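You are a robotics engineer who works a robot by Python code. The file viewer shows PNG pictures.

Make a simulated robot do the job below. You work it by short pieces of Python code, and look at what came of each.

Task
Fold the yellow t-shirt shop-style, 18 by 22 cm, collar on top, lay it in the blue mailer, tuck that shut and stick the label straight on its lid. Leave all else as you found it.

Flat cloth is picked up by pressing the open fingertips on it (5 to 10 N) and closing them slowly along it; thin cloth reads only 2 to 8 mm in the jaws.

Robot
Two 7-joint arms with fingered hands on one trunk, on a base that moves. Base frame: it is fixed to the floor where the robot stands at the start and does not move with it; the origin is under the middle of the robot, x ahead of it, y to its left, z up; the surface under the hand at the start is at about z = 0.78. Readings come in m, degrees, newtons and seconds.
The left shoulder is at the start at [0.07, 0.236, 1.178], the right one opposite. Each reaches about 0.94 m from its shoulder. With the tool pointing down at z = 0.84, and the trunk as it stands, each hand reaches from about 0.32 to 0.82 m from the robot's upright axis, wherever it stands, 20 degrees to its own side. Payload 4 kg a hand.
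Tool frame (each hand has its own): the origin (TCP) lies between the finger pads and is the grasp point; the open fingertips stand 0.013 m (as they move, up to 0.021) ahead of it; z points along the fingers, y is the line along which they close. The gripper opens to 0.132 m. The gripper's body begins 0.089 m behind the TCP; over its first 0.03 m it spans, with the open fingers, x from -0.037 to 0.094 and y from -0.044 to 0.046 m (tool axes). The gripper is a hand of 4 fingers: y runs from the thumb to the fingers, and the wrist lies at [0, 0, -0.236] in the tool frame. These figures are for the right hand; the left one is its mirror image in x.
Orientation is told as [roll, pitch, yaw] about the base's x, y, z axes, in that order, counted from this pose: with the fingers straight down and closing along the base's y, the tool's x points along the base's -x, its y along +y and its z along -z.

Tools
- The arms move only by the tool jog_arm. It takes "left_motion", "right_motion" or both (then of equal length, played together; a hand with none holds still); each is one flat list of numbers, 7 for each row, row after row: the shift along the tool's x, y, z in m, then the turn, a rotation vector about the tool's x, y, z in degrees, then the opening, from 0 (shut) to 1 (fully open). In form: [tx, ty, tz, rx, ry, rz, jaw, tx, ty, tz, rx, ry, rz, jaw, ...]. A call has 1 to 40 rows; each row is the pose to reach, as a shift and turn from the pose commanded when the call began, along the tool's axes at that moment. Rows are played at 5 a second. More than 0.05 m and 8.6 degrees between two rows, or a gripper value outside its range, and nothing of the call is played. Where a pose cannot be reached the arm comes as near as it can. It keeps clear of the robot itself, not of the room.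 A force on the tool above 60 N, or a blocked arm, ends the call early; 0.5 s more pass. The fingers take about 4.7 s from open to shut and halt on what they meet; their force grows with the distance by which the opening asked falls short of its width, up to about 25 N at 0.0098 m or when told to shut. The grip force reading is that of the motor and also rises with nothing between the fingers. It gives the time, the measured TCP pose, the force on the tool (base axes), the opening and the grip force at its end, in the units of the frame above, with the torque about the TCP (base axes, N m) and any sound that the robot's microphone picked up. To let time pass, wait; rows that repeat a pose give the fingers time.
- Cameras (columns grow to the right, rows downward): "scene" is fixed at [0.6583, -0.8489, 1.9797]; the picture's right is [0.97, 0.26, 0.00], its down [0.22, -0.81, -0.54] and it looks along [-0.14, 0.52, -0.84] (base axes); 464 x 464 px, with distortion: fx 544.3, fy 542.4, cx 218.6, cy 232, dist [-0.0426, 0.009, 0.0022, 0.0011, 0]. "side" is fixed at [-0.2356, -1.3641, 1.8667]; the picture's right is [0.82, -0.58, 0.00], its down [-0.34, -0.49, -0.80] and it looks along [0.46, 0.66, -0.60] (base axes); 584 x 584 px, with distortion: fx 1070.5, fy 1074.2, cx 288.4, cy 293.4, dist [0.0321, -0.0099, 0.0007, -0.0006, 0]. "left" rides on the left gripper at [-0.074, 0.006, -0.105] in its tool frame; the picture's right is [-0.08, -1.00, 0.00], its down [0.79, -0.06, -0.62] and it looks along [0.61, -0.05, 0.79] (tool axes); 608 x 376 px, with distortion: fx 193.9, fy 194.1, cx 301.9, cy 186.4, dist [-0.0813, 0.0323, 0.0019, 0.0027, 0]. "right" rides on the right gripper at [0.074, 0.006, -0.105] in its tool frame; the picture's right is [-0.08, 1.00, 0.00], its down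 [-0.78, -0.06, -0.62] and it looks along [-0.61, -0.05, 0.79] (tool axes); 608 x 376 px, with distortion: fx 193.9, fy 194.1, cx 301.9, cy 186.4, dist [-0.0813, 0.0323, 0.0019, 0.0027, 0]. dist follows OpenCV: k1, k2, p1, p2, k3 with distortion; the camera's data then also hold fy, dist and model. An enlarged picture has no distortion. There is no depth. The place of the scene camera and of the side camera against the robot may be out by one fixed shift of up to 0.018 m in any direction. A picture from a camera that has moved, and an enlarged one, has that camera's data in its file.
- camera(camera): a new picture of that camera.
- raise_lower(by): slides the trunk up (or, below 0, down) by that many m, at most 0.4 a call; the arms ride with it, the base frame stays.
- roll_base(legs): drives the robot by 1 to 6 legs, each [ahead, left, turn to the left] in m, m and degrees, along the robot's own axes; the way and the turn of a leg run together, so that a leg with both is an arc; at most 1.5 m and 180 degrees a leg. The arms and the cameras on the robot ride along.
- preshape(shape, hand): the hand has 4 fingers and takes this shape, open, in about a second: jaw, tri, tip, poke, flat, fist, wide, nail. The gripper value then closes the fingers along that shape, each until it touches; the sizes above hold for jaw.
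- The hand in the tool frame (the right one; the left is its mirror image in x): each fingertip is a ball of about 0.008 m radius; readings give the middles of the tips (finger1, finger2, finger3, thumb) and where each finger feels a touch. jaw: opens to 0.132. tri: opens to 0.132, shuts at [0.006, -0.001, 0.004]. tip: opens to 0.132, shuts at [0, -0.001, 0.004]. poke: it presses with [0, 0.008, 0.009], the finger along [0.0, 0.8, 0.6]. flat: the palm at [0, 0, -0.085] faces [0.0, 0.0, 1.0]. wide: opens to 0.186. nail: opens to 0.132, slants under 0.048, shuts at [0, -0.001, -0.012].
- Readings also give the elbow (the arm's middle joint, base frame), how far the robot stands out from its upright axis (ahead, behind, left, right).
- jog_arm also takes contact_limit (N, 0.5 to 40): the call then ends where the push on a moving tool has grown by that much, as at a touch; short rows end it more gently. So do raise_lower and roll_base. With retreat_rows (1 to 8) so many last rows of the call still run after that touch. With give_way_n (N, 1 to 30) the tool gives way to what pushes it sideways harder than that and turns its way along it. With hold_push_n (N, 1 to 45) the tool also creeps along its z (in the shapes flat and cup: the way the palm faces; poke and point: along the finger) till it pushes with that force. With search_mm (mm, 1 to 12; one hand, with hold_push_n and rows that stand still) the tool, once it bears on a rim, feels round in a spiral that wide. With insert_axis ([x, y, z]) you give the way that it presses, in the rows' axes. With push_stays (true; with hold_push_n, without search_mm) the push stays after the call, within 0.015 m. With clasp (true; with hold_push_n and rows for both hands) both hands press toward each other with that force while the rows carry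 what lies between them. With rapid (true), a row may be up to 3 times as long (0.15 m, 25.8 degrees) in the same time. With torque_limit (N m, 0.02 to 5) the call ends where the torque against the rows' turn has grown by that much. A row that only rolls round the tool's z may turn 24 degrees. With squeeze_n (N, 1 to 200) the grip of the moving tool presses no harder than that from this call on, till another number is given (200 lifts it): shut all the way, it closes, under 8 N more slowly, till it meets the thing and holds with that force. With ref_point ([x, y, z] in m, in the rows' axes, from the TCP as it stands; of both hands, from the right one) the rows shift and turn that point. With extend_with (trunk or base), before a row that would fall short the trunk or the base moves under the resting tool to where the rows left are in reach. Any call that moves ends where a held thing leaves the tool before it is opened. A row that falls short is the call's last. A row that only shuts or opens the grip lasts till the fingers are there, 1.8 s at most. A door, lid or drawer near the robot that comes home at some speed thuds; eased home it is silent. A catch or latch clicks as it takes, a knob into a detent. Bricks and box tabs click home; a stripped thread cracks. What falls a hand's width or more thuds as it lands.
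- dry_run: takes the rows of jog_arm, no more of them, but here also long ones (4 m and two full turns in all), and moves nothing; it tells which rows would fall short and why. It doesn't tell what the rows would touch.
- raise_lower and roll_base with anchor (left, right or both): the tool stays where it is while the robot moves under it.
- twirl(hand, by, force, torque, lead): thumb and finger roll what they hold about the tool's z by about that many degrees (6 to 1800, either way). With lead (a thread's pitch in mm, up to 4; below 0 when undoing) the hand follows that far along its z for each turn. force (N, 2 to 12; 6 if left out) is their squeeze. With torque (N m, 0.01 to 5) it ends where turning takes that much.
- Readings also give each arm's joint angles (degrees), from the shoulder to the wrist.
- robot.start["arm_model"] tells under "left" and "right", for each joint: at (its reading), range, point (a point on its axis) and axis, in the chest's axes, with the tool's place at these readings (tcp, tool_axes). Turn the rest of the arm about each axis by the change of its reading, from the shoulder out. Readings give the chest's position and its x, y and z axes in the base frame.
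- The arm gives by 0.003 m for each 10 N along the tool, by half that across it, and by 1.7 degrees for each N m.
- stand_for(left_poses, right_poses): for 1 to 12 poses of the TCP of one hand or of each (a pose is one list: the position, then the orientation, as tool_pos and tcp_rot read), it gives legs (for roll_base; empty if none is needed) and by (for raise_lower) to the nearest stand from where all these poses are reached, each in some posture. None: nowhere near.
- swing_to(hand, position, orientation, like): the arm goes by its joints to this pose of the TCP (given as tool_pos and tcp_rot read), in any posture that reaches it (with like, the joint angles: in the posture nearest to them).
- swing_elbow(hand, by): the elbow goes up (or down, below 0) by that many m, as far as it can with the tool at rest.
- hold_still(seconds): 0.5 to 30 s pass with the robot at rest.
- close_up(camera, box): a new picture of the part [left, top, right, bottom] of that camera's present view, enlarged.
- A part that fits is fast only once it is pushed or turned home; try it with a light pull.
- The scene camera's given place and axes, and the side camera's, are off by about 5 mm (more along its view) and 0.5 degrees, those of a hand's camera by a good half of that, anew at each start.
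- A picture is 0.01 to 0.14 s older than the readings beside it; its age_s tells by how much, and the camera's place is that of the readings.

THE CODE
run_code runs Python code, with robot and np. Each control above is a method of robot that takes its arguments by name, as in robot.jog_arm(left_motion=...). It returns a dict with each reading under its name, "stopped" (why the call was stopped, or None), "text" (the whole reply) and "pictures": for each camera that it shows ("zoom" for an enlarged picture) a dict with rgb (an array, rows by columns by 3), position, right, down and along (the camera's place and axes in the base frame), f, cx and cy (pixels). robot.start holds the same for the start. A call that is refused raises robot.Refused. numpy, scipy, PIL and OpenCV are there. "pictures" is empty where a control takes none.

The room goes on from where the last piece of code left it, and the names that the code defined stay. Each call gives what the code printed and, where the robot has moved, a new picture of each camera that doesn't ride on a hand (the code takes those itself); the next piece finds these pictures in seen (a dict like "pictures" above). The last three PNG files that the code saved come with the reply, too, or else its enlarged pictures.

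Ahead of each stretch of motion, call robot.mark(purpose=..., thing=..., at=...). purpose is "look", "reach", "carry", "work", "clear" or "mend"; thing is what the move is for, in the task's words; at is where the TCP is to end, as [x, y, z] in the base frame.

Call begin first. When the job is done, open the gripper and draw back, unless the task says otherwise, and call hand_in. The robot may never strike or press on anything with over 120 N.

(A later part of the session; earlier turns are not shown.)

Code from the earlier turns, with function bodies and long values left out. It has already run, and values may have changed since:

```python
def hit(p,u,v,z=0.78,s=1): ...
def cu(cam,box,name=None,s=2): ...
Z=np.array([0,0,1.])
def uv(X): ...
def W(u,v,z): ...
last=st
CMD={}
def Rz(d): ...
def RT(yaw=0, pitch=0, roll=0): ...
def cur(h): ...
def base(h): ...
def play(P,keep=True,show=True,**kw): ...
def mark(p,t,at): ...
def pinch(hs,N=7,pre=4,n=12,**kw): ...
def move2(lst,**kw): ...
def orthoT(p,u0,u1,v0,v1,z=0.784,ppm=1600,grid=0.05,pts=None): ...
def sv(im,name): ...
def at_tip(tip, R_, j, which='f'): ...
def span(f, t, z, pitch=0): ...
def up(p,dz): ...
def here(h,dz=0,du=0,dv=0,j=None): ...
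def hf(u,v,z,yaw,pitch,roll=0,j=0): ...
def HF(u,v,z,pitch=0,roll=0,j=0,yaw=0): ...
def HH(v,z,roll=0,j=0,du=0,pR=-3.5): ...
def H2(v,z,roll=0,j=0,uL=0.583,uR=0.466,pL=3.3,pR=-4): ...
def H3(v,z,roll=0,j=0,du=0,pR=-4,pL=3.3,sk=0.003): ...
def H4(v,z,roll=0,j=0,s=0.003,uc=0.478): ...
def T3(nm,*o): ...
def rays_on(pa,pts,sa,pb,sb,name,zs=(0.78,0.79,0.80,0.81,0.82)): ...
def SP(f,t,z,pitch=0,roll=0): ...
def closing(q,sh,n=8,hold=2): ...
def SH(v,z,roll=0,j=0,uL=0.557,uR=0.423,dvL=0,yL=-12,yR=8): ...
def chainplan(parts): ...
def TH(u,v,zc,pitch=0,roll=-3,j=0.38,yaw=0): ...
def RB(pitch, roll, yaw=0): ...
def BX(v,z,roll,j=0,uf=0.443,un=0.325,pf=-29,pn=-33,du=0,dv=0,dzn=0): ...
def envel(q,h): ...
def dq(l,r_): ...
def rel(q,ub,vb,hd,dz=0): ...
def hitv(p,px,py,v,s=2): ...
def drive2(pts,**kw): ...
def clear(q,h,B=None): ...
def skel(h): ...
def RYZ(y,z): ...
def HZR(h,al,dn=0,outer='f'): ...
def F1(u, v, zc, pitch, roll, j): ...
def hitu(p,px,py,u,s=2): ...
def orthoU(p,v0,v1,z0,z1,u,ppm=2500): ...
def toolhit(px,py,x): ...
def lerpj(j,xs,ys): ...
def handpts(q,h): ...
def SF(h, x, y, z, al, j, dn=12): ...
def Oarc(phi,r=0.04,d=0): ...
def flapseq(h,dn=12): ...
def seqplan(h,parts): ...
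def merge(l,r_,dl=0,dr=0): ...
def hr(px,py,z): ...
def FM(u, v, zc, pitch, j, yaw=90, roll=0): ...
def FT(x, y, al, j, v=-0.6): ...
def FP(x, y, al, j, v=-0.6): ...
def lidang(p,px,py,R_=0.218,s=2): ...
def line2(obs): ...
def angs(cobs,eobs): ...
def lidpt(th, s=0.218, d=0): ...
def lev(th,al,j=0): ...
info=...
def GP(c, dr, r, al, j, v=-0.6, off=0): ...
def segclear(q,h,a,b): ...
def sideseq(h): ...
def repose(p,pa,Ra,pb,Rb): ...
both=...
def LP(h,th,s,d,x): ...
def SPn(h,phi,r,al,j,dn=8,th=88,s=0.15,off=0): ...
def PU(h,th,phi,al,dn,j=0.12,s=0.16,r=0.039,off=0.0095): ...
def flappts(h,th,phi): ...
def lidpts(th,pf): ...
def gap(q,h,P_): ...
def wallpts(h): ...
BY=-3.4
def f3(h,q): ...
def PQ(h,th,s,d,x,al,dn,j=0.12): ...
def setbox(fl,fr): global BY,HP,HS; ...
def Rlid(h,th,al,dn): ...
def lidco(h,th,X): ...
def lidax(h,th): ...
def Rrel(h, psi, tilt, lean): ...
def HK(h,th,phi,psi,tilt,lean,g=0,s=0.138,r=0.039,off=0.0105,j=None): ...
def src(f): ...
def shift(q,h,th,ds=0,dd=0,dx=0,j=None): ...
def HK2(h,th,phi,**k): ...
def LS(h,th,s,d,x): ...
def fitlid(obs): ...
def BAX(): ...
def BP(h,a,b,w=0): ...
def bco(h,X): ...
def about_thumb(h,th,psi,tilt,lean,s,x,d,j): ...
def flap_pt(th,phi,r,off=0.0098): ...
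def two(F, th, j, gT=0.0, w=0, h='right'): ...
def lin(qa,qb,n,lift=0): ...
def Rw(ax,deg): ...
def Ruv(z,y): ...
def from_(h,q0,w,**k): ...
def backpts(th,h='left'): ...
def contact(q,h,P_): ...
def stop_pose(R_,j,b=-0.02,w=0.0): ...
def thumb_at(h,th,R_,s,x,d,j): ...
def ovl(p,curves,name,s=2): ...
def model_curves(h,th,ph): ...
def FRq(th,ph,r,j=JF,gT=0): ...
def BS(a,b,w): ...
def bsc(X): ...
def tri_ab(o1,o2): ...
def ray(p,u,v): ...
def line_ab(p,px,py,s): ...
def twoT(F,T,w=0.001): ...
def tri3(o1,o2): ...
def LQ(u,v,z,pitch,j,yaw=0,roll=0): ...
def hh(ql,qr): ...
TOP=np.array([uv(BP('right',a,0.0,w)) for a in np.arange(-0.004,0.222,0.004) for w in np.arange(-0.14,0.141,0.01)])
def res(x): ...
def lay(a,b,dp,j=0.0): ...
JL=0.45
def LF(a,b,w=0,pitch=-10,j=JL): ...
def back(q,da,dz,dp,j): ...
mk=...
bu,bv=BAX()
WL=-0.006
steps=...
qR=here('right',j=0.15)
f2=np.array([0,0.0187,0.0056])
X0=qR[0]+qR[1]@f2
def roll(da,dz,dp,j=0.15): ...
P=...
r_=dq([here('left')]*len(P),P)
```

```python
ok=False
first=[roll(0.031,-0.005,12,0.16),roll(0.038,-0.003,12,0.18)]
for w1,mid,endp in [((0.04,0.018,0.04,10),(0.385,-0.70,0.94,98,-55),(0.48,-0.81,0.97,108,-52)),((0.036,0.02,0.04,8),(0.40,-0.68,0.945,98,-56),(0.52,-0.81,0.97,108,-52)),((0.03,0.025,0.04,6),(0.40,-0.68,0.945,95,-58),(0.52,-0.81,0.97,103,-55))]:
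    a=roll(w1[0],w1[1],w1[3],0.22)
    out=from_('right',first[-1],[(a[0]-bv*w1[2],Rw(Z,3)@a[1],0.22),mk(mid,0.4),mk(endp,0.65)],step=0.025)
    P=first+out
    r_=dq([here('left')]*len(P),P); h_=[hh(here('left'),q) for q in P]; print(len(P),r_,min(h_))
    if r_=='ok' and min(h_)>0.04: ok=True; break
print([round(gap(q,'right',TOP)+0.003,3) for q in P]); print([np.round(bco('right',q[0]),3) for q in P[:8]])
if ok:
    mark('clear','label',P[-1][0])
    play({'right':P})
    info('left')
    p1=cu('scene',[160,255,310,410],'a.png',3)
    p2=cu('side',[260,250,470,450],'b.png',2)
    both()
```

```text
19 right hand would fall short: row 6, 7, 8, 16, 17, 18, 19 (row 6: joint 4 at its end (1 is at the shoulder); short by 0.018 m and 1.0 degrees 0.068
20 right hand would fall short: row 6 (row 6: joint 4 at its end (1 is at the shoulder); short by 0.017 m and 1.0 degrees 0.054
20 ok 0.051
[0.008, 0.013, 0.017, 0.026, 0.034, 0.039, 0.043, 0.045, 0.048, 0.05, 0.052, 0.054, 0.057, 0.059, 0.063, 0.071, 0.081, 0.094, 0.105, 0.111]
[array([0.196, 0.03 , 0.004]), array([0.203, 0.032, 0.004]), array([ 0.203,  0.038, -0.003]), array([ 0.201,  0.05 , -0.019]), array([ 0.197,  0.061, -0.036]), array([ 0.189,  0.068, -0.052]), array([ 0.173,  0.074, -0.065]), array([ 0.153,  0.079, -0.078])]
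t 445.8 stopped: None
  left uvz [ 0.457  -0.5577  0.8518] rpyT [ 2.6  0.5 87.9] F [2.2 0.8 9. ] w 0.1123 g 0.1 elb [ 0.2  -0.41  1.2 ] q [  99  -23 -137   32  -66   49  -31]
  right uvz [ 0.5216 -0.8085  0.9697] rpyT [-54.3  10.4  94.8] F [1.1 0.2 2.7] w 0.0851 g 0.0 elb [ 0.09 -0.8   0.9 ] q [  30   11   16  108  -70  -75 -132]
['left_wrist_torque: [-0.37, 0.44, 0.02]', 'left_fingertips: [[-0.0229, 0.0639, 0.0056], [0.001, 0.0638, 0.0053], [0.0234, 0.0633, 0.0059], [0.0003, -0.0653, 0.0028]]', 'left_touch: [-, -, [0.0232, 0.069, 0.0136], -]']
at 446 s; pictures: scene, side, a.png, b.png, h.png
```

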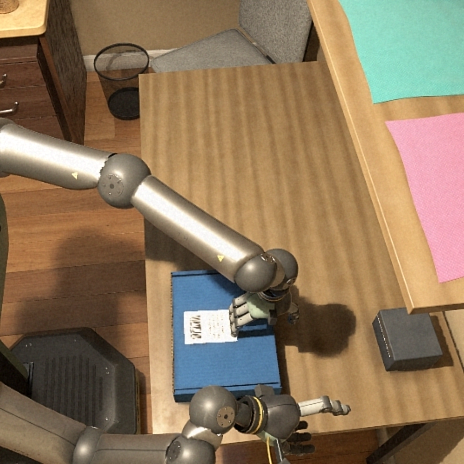

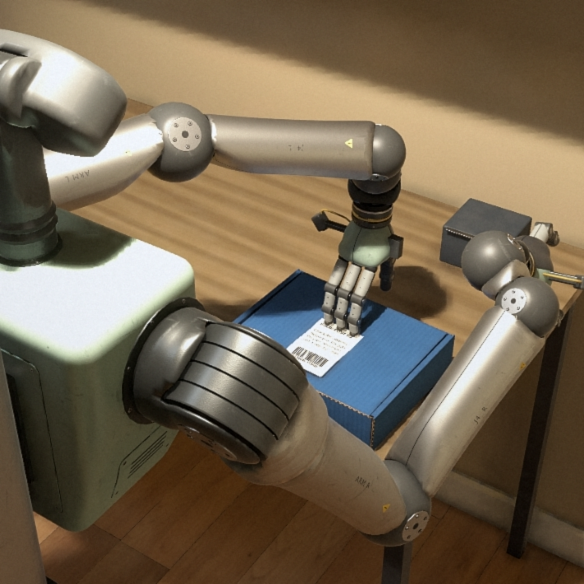

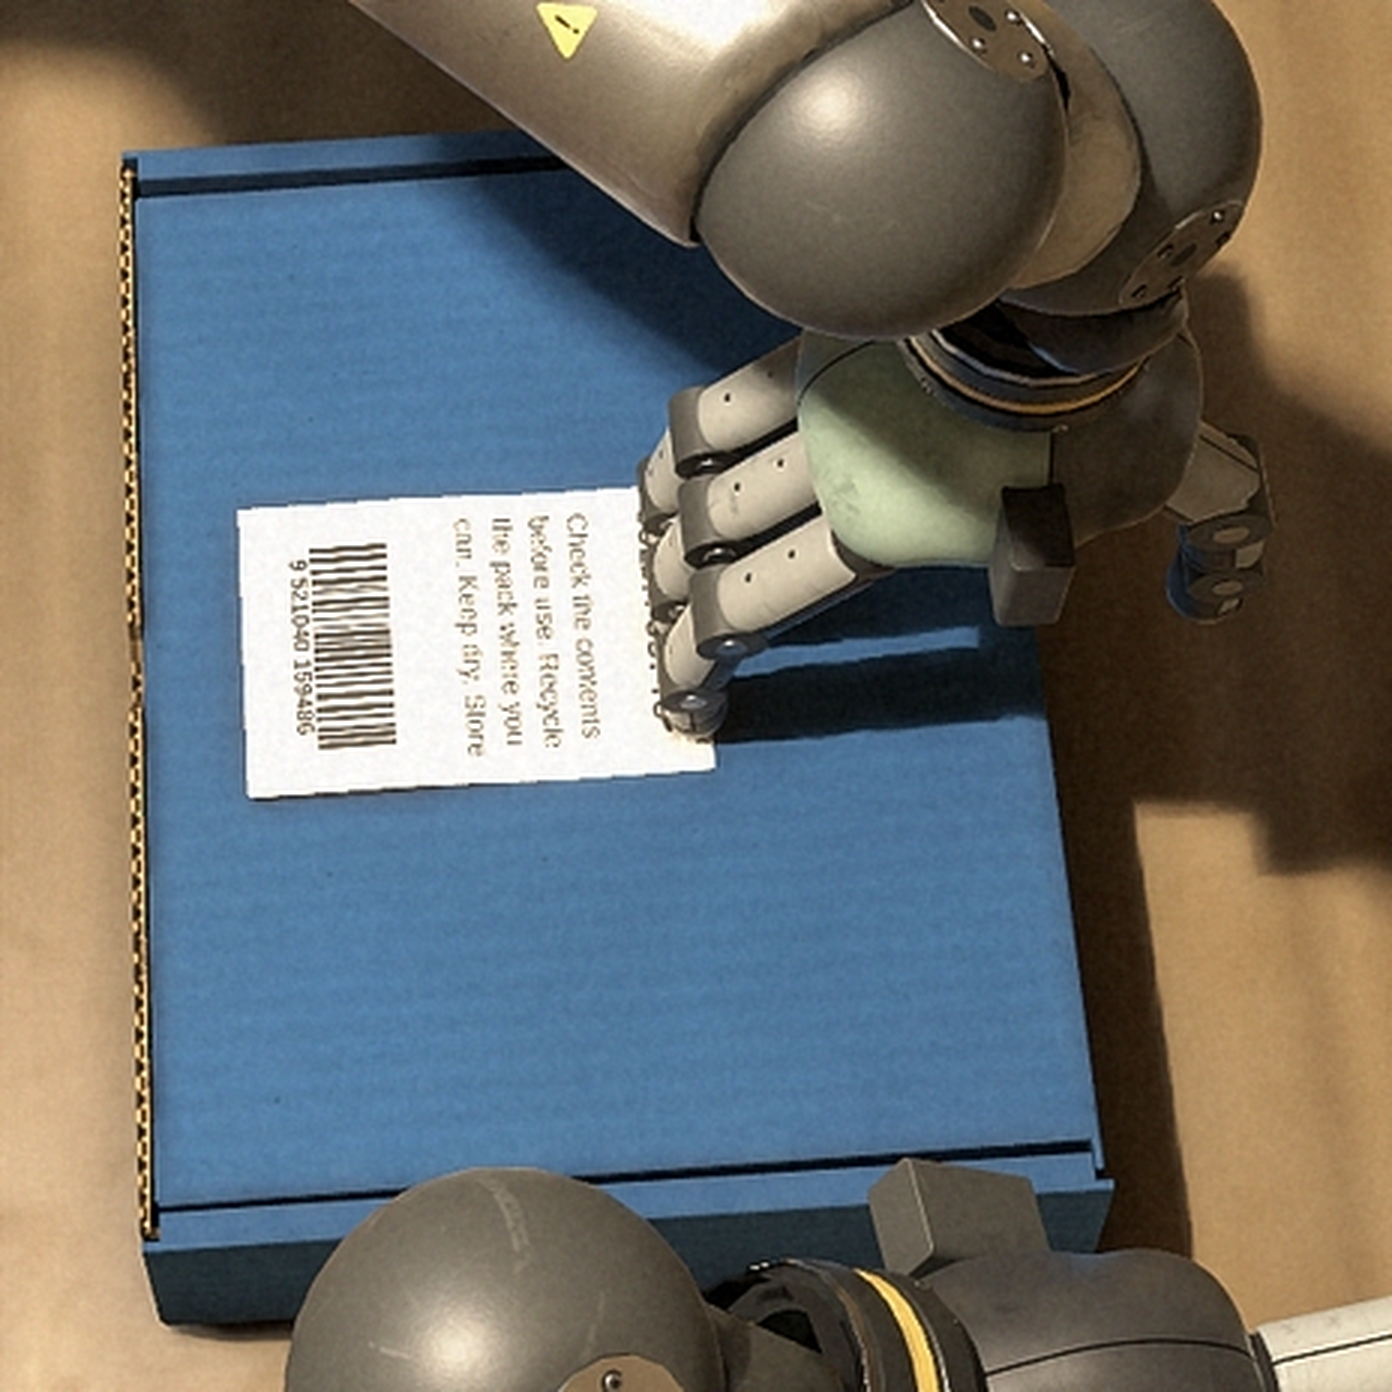

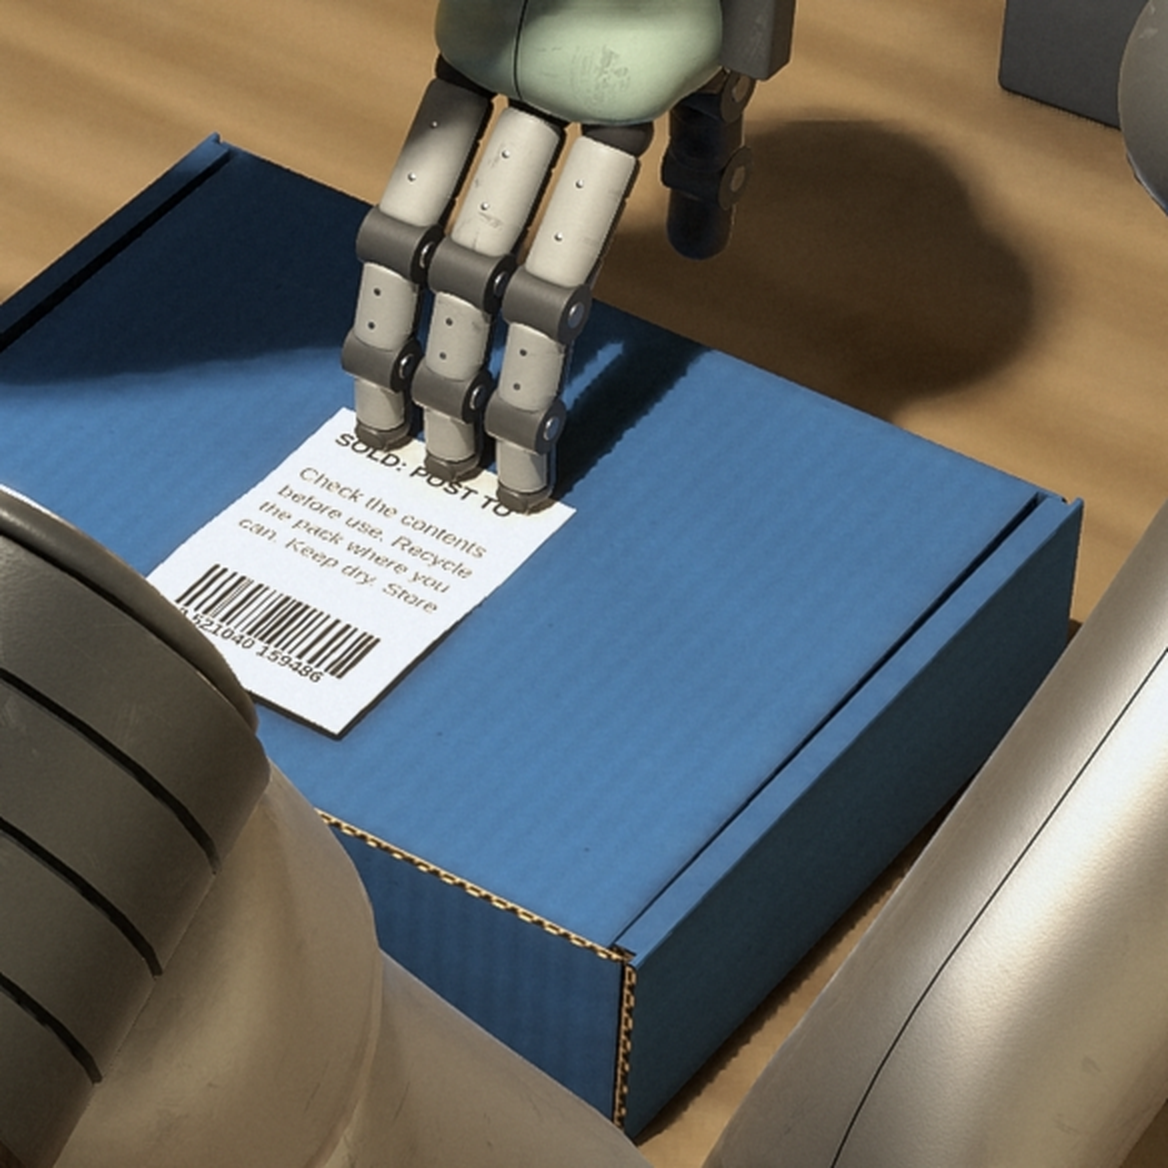

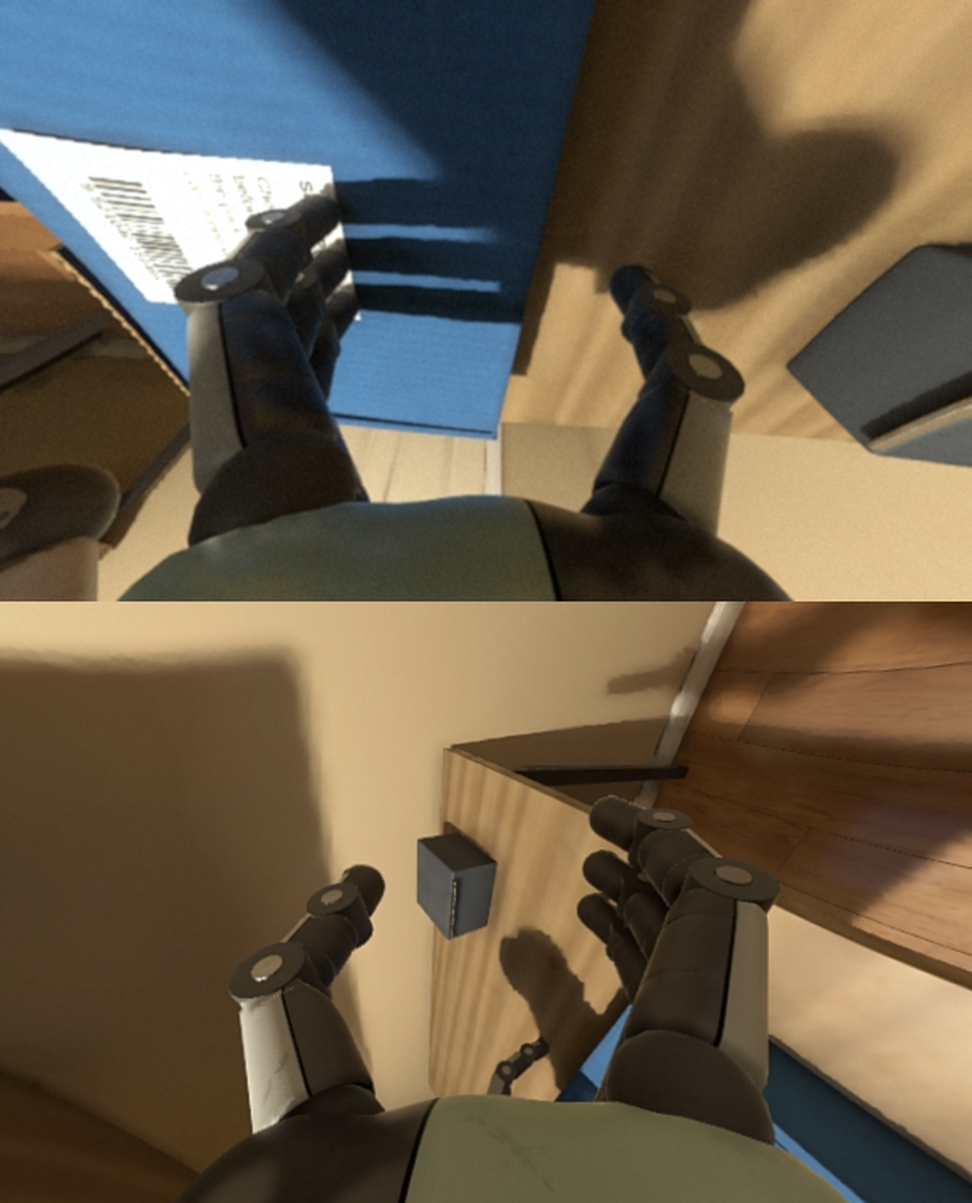

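```python
Cb=[uv(hit(p1,x,y,0.849,3)) for x,y in [(123,153),(143,1248),(1114,1180)]]
print(Cb,'side yaw',np.degrees(np.arctan2(*(Cb[2]-Cb[1])[[1,0]]))); setbox(Cb[0],Cb[1]); bu,bv=BAX()
X,e=tri3((p1,716,768,3),(p2,575,508,2)); FRn=bsc(W(*X)); print('FR',FRn,e)
X,e=tri3((p1,248,797,3),(p2,338,734,2)); NRn=bsc(W(*X)); print('NR',NRn,e)
NLn=bsc(hit(p1,237,510,X[2],3)); print('NL',NLn)
print('yaw side',np.degrees(np.arctan2(-(NRn-FRn)[2],(NRn-FRn)[0])),'near edge',np.degrees(np.arctan2((NLn-NRn)[0],(NLn-NRn)[2])))
q=cur('left'); print('left f2',bco('left',q[0]+q[1]@np.array(last['left_fingertips'][1])), 'CMD' ,('left' in CMD), bco('left',base('left')[0]),bco('left',q[0]))
print('lid front corner',tri_ab((p1,160,1201,3),(p2,612,941,2)))
```

```text
[array([ 0.2659, -0.4026,  0.849 ]), array([ 0.2544, -0.6881,  0.849 ]), array([ 0.4791, -0.6958,  0.849 ])] side yaw -1.9581601804503406
-2.316394234686309 {'left': array([ 0.4856, -0.4233]), 'right': array([ 0.475 , -0.6841])}
FR [ 0.0793 -0.0025 -0.0357] 0.0004
NR [ 0.1929 -0.0023 -0.0363] 0.0004
NL [ 0.1935 -0.0023  0.0394]
yaw side 0.3186577152510416 near edge 0.4090008611444479
left f2 [ 0.0871 -0.0016 -0.0052] CMD False [ 0.0232  0.0008 -0.0039] [ 0.0232  0.0008 -0.0039]
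lid front corner (array([ 0.2162, -0.0023]), np.float64(-0.13270473556309353), np.float64(-0.13443152412272907))
at 446 s; pictures: none, as the robot has not moved
```

```python
def stroke(apts,pitches,w=-0.005):
    q=cur('left'); CMD['left']=q; f=np.array([0,0.008+0.066*0.85,0.005]); F0=bco('left',q[0]+q[1]@f)
    out=[]
    for a,p_ in zip(apts,pitches):
        R_=Rz(BY+0.2)@RT(90,p_,0); out.append((BP('left',a,F0[1]-(a-F0[0])*0.008,w)-R_@f,R_,0.85))
    return out
P=stroke([0.089,0.093,0.098,0.103,0.108,0.113],[0.5,-2,-4.5,-7,-8,-8])
ext=stroke([0.15,0.19],[-8,-8])
r_=dq(P+ext,[here('right')]*(len(P)+2)); print(r_)
if r_=='ok':
    mark('work','label',ext[-1][0])
    play({'left':P},hold_push_n=7,push_stays=True)
    info('left')
    P=stroke(list(np.arange(0.119,0.1885,0.0058))+[0.189,0.189],[-8]*14)
    play({'left':P},hold_push_n=4.2)
    info('left'); q=cur('left'); print('left f2',bco('left',q[0]+q[1]@np.array(last['left_fingertips'][1])))
    p1=cu('scene',[160,255,310,410],'a.png',2)
    p2=cu('side',[270,300,400,430],'b.png',2)
    both()
```

```text
ok
t 447.5 stopped: None
  left uvz [ 0.4303 -0.5585  0.8633] rpyT [-7.7  0.2 87.7] F [ 2.5 -1.2 12.9] w 0.1115 g 0.1 elb [ 0.22 -0.33  1.25] q [ 104   -8 -117   65  -66   17  -17]
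  right uvz [ 0.5215 -0.8087  0.9696] rpyT [-54.3  10.4  94.8] F [1.  0.1 2.6] w 0.0851 g 0.0 elb [ 0.09 -0.8   0.9 ] q [  30   11   16  108  -70  -75 -132]
['left_wrist_torque: [-0.13, 0.85, 0.04]', 'left_fingertips: [[-0.0231, 0.0627, 0.0055], [0.0, 0.063, 0.0052], [0.0231, 0.0709, 0.0041], [0.0003, -0.0653, 0.0028]]', 'left_touch: [[-0.0215, 0.0686, 0.0129], [0.0022, 0.0681, 0.0131], -, -]']
t 450.7 stopped: None
  left uvz [ 0.3522 -0.554   0.8637] rpyT [-8.5 -0.3 87.9] F [ 2.5 -0.5  6.1] w 0.1115 g 0.0 elb [ 0.23 -0.29  1.26] q [ 106   -2 -111   87  -69    8   -3]
  right uvz [ 0.5217 -0.8087  0.9695] rpyT [-54.3  10.4  94.8] F [1.1 0.1 2.7] w 0.0851 g 0.2 elb [ 0.09 -0.8   0.9 ] q [  30   11   16  108  -70  -75 -132]
['left_wrist_torque: [-0.23, 0.34, 0.08]', 'left_fingertips: [[-0.0233, 0.064, 0.0049], [-0.0001, 0.0634, 0.0047], [0.0226, 0.064, 0.0054], [0.0003, -0.0657, 0.0028]]', 'left_touch: [-, -, [0.0261, 0.07, 0.0126], -]']
left f2 [ 0.19   -0.0013 -0.0045]
at 451 s; pictures: scene, side, a.png, b.png, h.png
```

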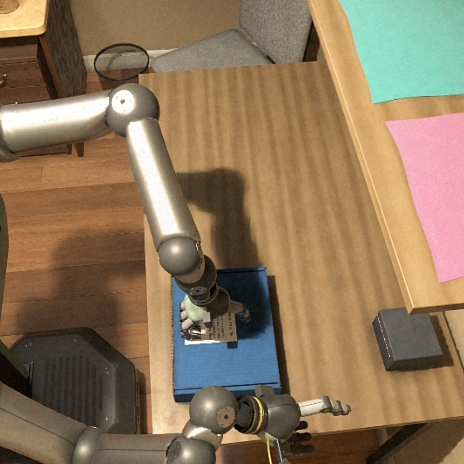

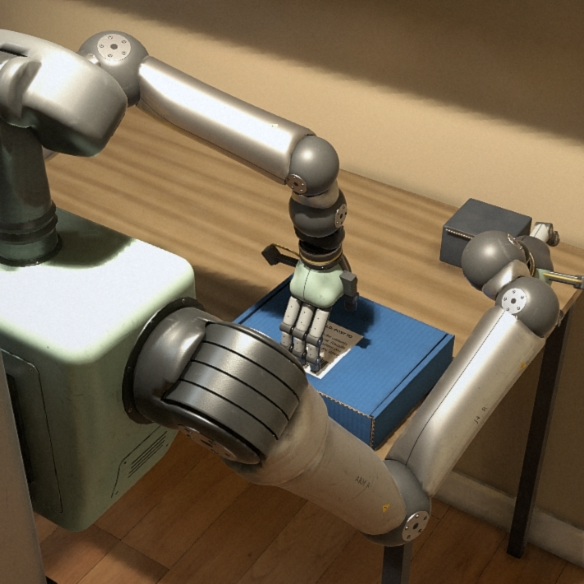

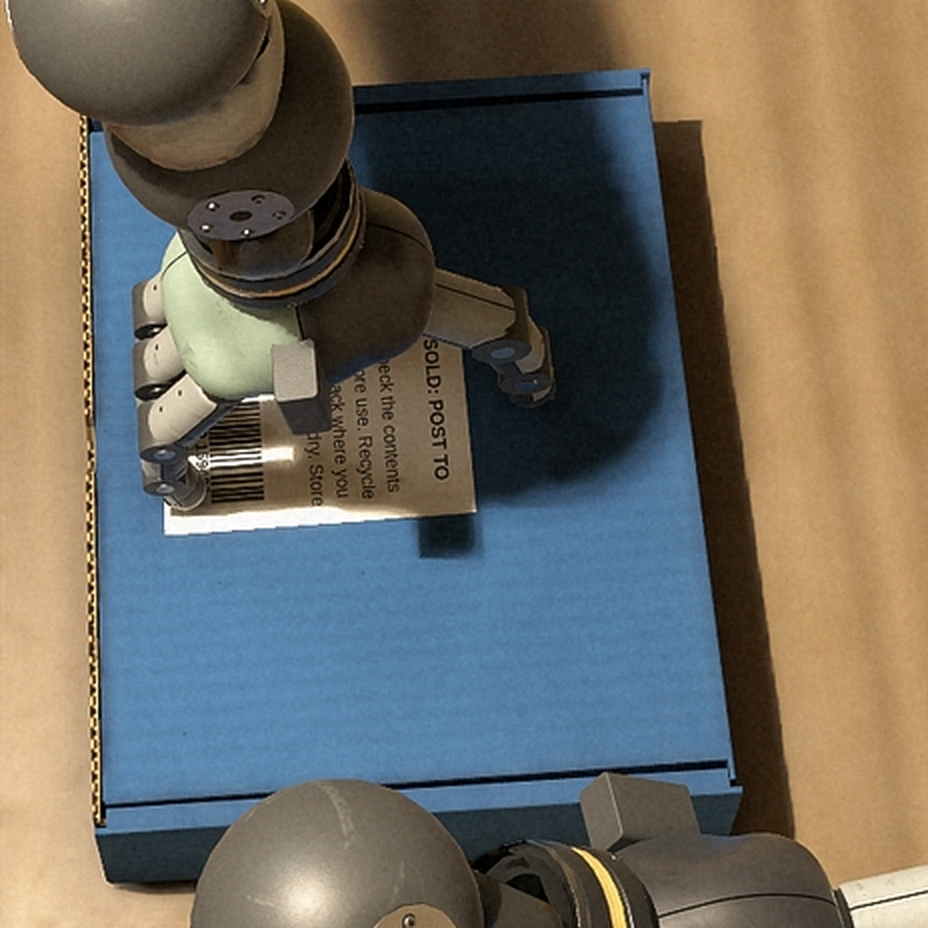

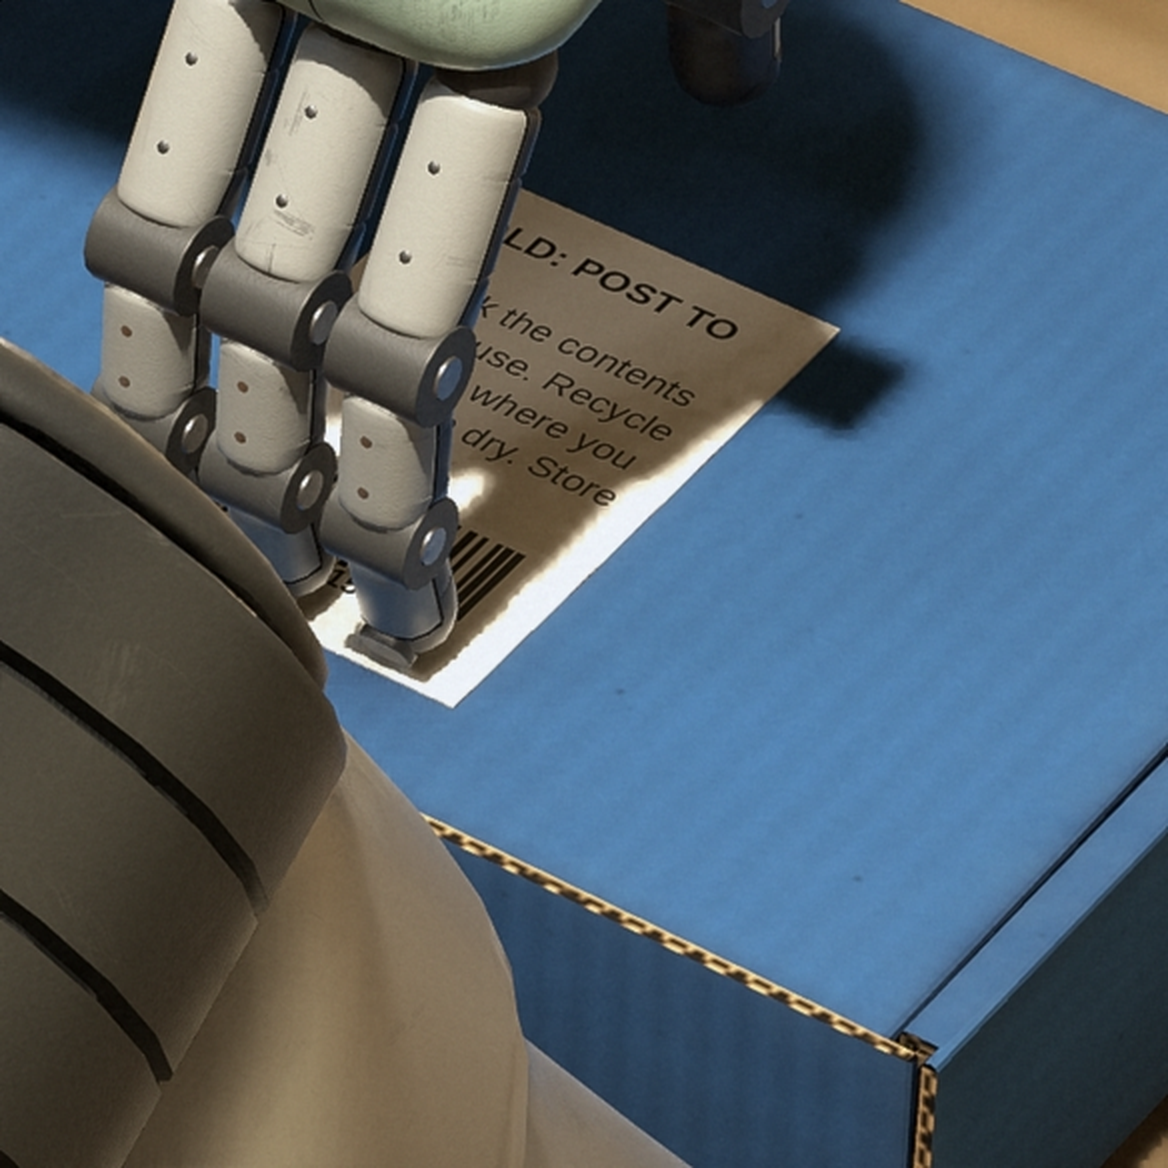

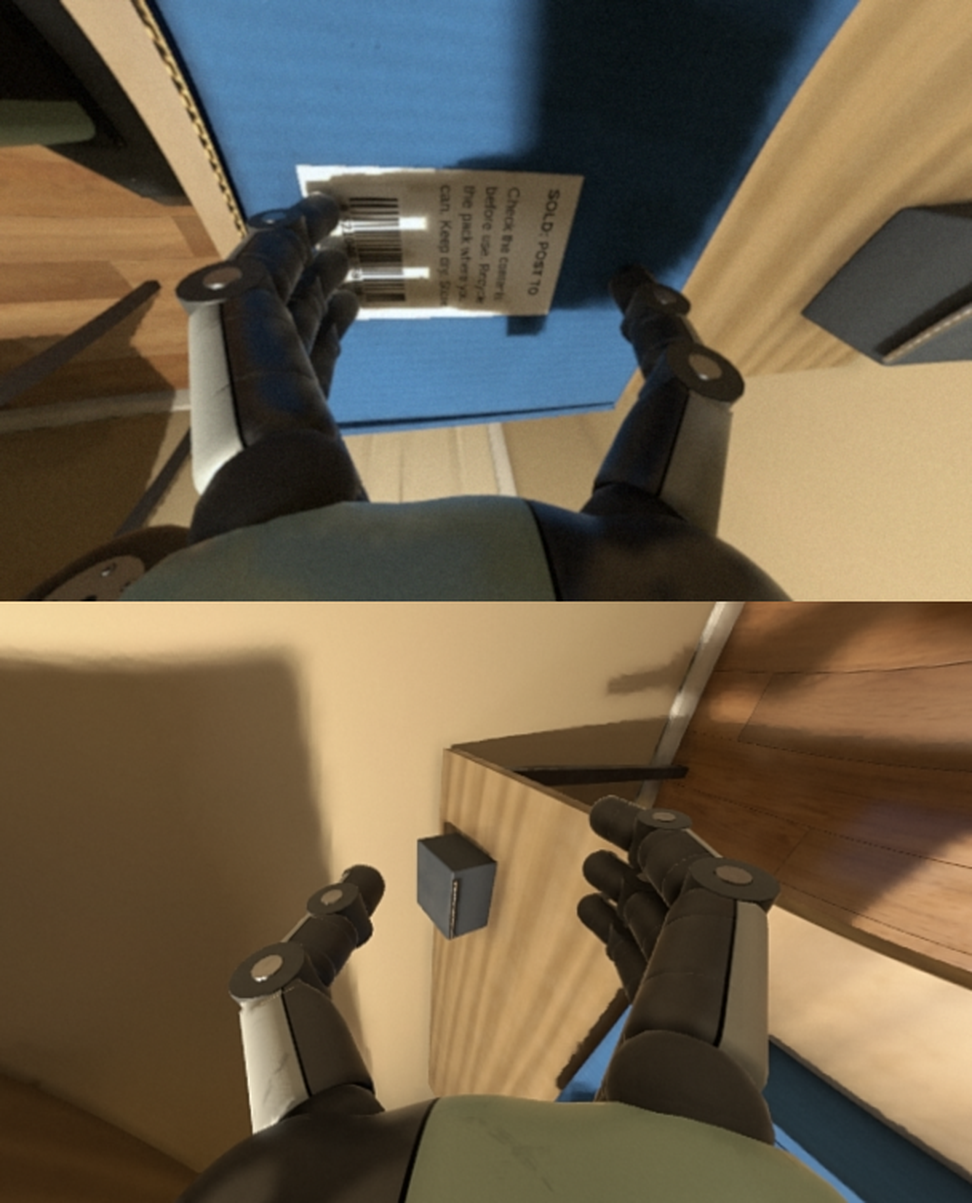

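```python
CMD['left']=cur('left'); f=np.array([0,0.008+0.066*0.85,0.005])
def LF2(a,b,w,p_=-8,roll=0.0):
    R_=Rz(BY+0.2)@RT(90,p_,roll); return (BP('left',a,b,w)-R_@f,R_,0.85)
P=[LF2(0.189,0.007,-0.004),LF2(0.175,0.016,-0.002),LF2(0.148,0.02,0.001),LF2(0.118,0.019,0.003),LF2(0.096,0.014,0.004),LF2(0.087,0.009,0.0045)]
mark('reach','label',P[-1][0])
play({'left':P})
p1=cu('scene',[178,300,250,352],'a.png',2)
p2=cu('side',[280,315,370,385],'b.png',2)
pk_=cu('left',[0,60,260,240],'c.png',2)
```

```text
t 453.1 stopped: None
  left uvz [ 0.4568 -0.5503  0.8718] rpyT [-8.6 -0.5 87.8] F [ 0.3 -0.6 -0.4] w 0.1118 g 0.1 elb [ 0.22 -0.34  1.25] q [ 104   -9 -118   59  -68   19  -22]
  right uvz [ 0.5218 -0.8087  0.9694] rpyT [-54.3  10.4  94.8] F [1.  0.1 2.7] w 0.0851 g 0.2 elb [ 0.08 -0.8   0.9 ] q [  30   11   16  108  -70  -75 -132]
at 453 s; pictures: scene, side, a.png, b.png, c.png
```

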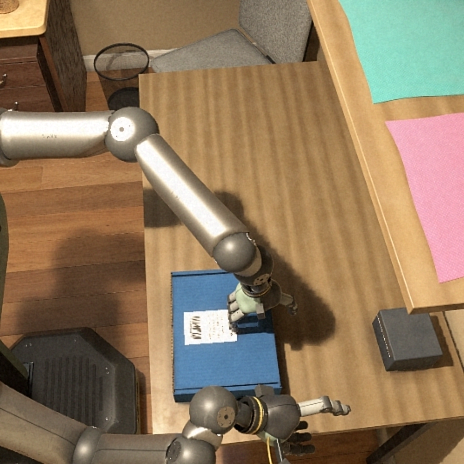

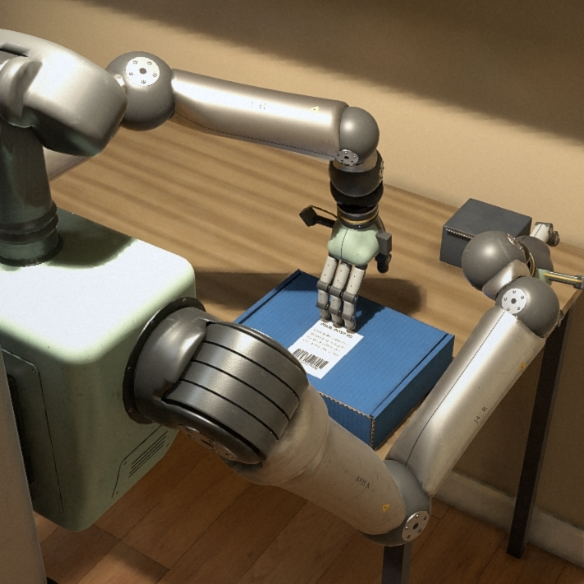

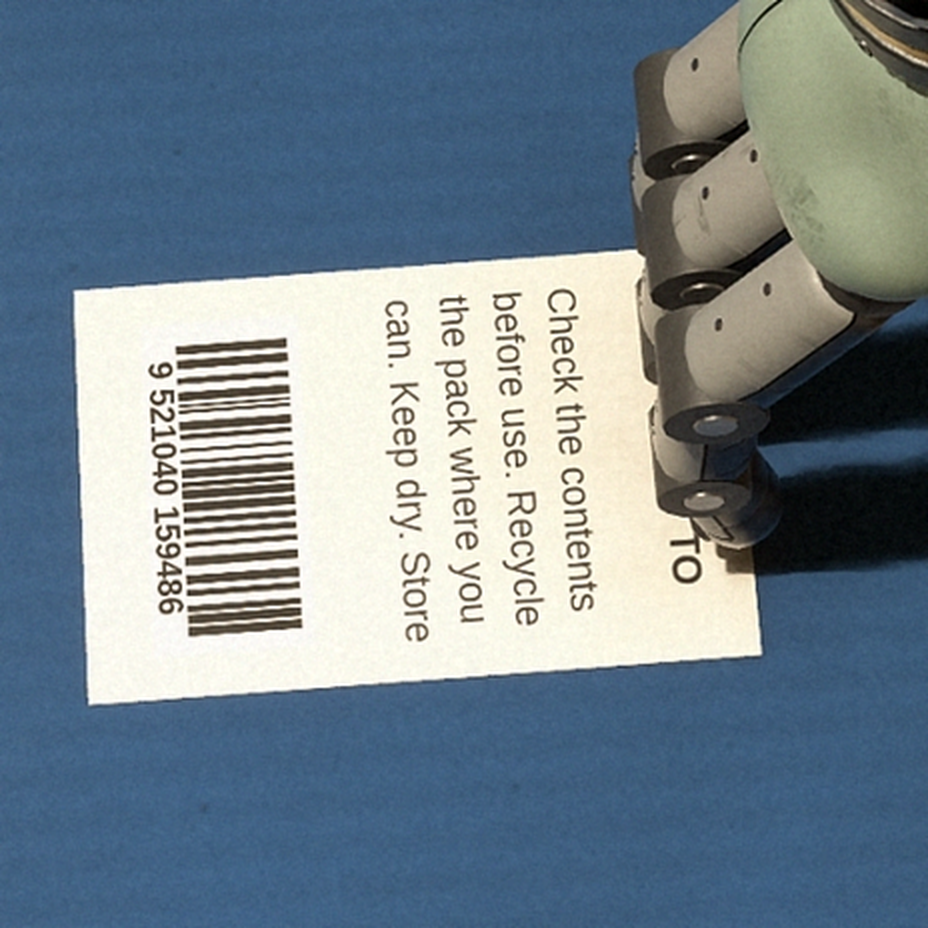

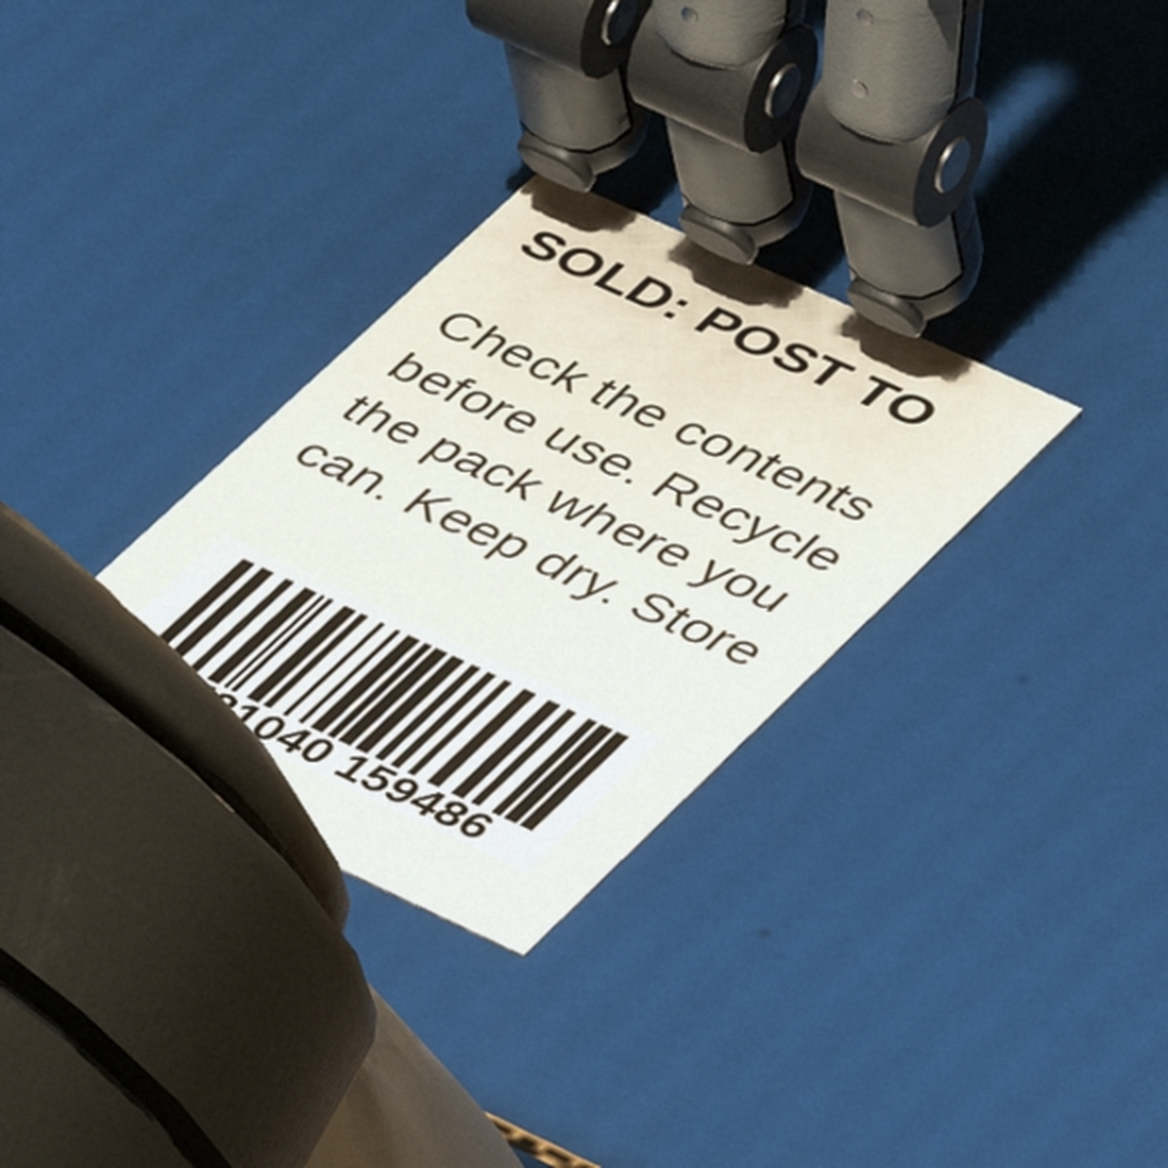

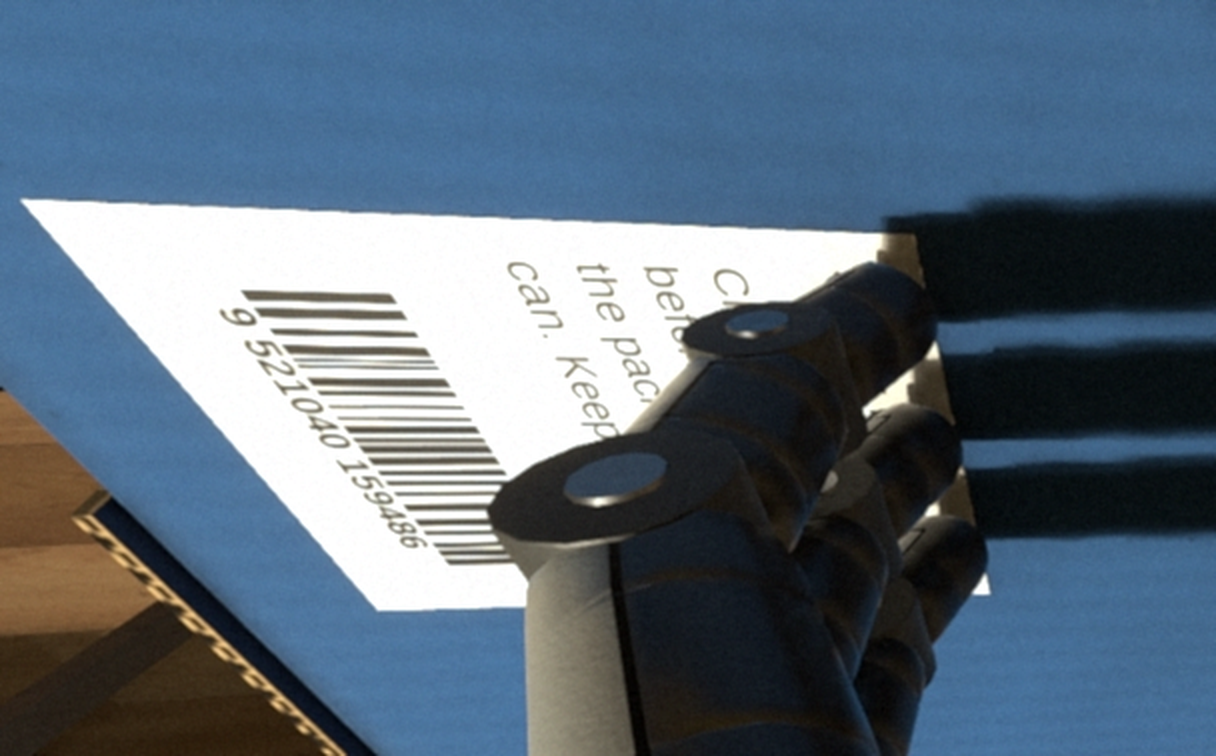

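```python
def rub(w):
    A=[0.087,0.087,0.089]+list(np.arange(0.095,0.187,0.008))+[0.189,0.189]
    return [LF2(a,0.0-(a-0.087)*0.008,w) for a in A]
mark('work','label',rub(0.0045)[-1][0])
play({'left':[LF2(0.087,0.003,0.0045),LF2(0.087,0.0005,0.0045)]},show=False)
play({'left':rub(0.0045)},hold_push_n=12); info('left')
CMD['left']=cur('left')
P=[LF2(0.189,0.008,0.003),LF2(0.172,0.017,-0.001),LF2(0.143,0.02,-0.006),LF2(0.113,0.018,-0.011),LF2(0.094,0.012,-0.014),LF2(0.087,0.006,-0.015),LF2(0.087,0.002,-0.015)]
mark('reach','label',P[-1][0])
play({'left':P},show=False)
q=cur('left'); print('left f2',bco('left',q[0]+q[1]@f),last['left_contact_force'])
CMD['left']=cur('left')
mark('work','label',rub(-0.015)[-1][0])
play({'left':rub(-0.015)},hold_push_n=12); info('left')
p1=cu('scene',[160,255,310,410],'a.png',2)
p2=cu('side',[270,300,400,430],'b.png',2)
```

```text
t 457.6 stopped: None
  left uvz [ 0.3577 -0.5473  0.8625] rpyT [-7.5 -0.  88.1] F [ 6.1 -0.9 15.5] w 0.1107 g 0.0 elb [ 0.23 -0.28  1.25] q [ 104    0 -110   86  -70    8   -6]
  right uvz [ 0.5216 -0.8085  0.9698] rpyT [-54.3  10.4  94.8] F [1.1 0.2 2.8] w 0.0851 g 0.1 elb [ 0.09 -0.8   0.9 ] q [  30   11   16  108  -70  -75 -132]
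['left_wrist_torque: [-0.23, 0.81, 0.04]', 'left_fingertips: [[-0.0233, 0.064, 0.0049], [0.0002, 0.0564, 0.0057], [0.0232, 0.065, 0.0048], [0.0003, -0.0657, 0.0028]]', 'left_touch: [-, [0.0018, 0.0614, 0.0136], -, -]']
left f2 [ 0.0894 -0.0003 -0.0141] [1.0, 0.4, 6.6]
t 463.2 stopped: None
  left uvz [ 0.3558 -0.5655  0.8615] rpyT [-7.1  0.  88.2] F [ 4.3 -1.2 14.1] w 0.1115 g 0.1 elb [ 0.23 -0.31  1.26] q [ 105   -4 -112   83  -69   10   -5]
  right uvz [ 0.5211 -0.8089  0.9694] rpyT [-54.3  10.4  94.8] F [1.2 0.2 2.7] w 0.0851 g 0.1 elb [ 0.08 -0.8   0.9 ] q [  29   11   16  108  -70  -75 -132]
['left_wrist_torque: [-0.15, 0.88, 0.01]', 'left_fingertips: [[-0.0227, 0.0623, 0.0057], [0.0003, 0.062, 0.0048], [0.0227, 0.0675, 0.0044], [0.0003, -0.0657, 0.0028]]', 'left_touch: [[-0.022, 0.0659, 0.0146], [0.0017, 0.0672, 0.0128], [0.0257, 0.0716, 0.0124], -]']
at 463 s; pictures: scene, side, a.png, b.png
```

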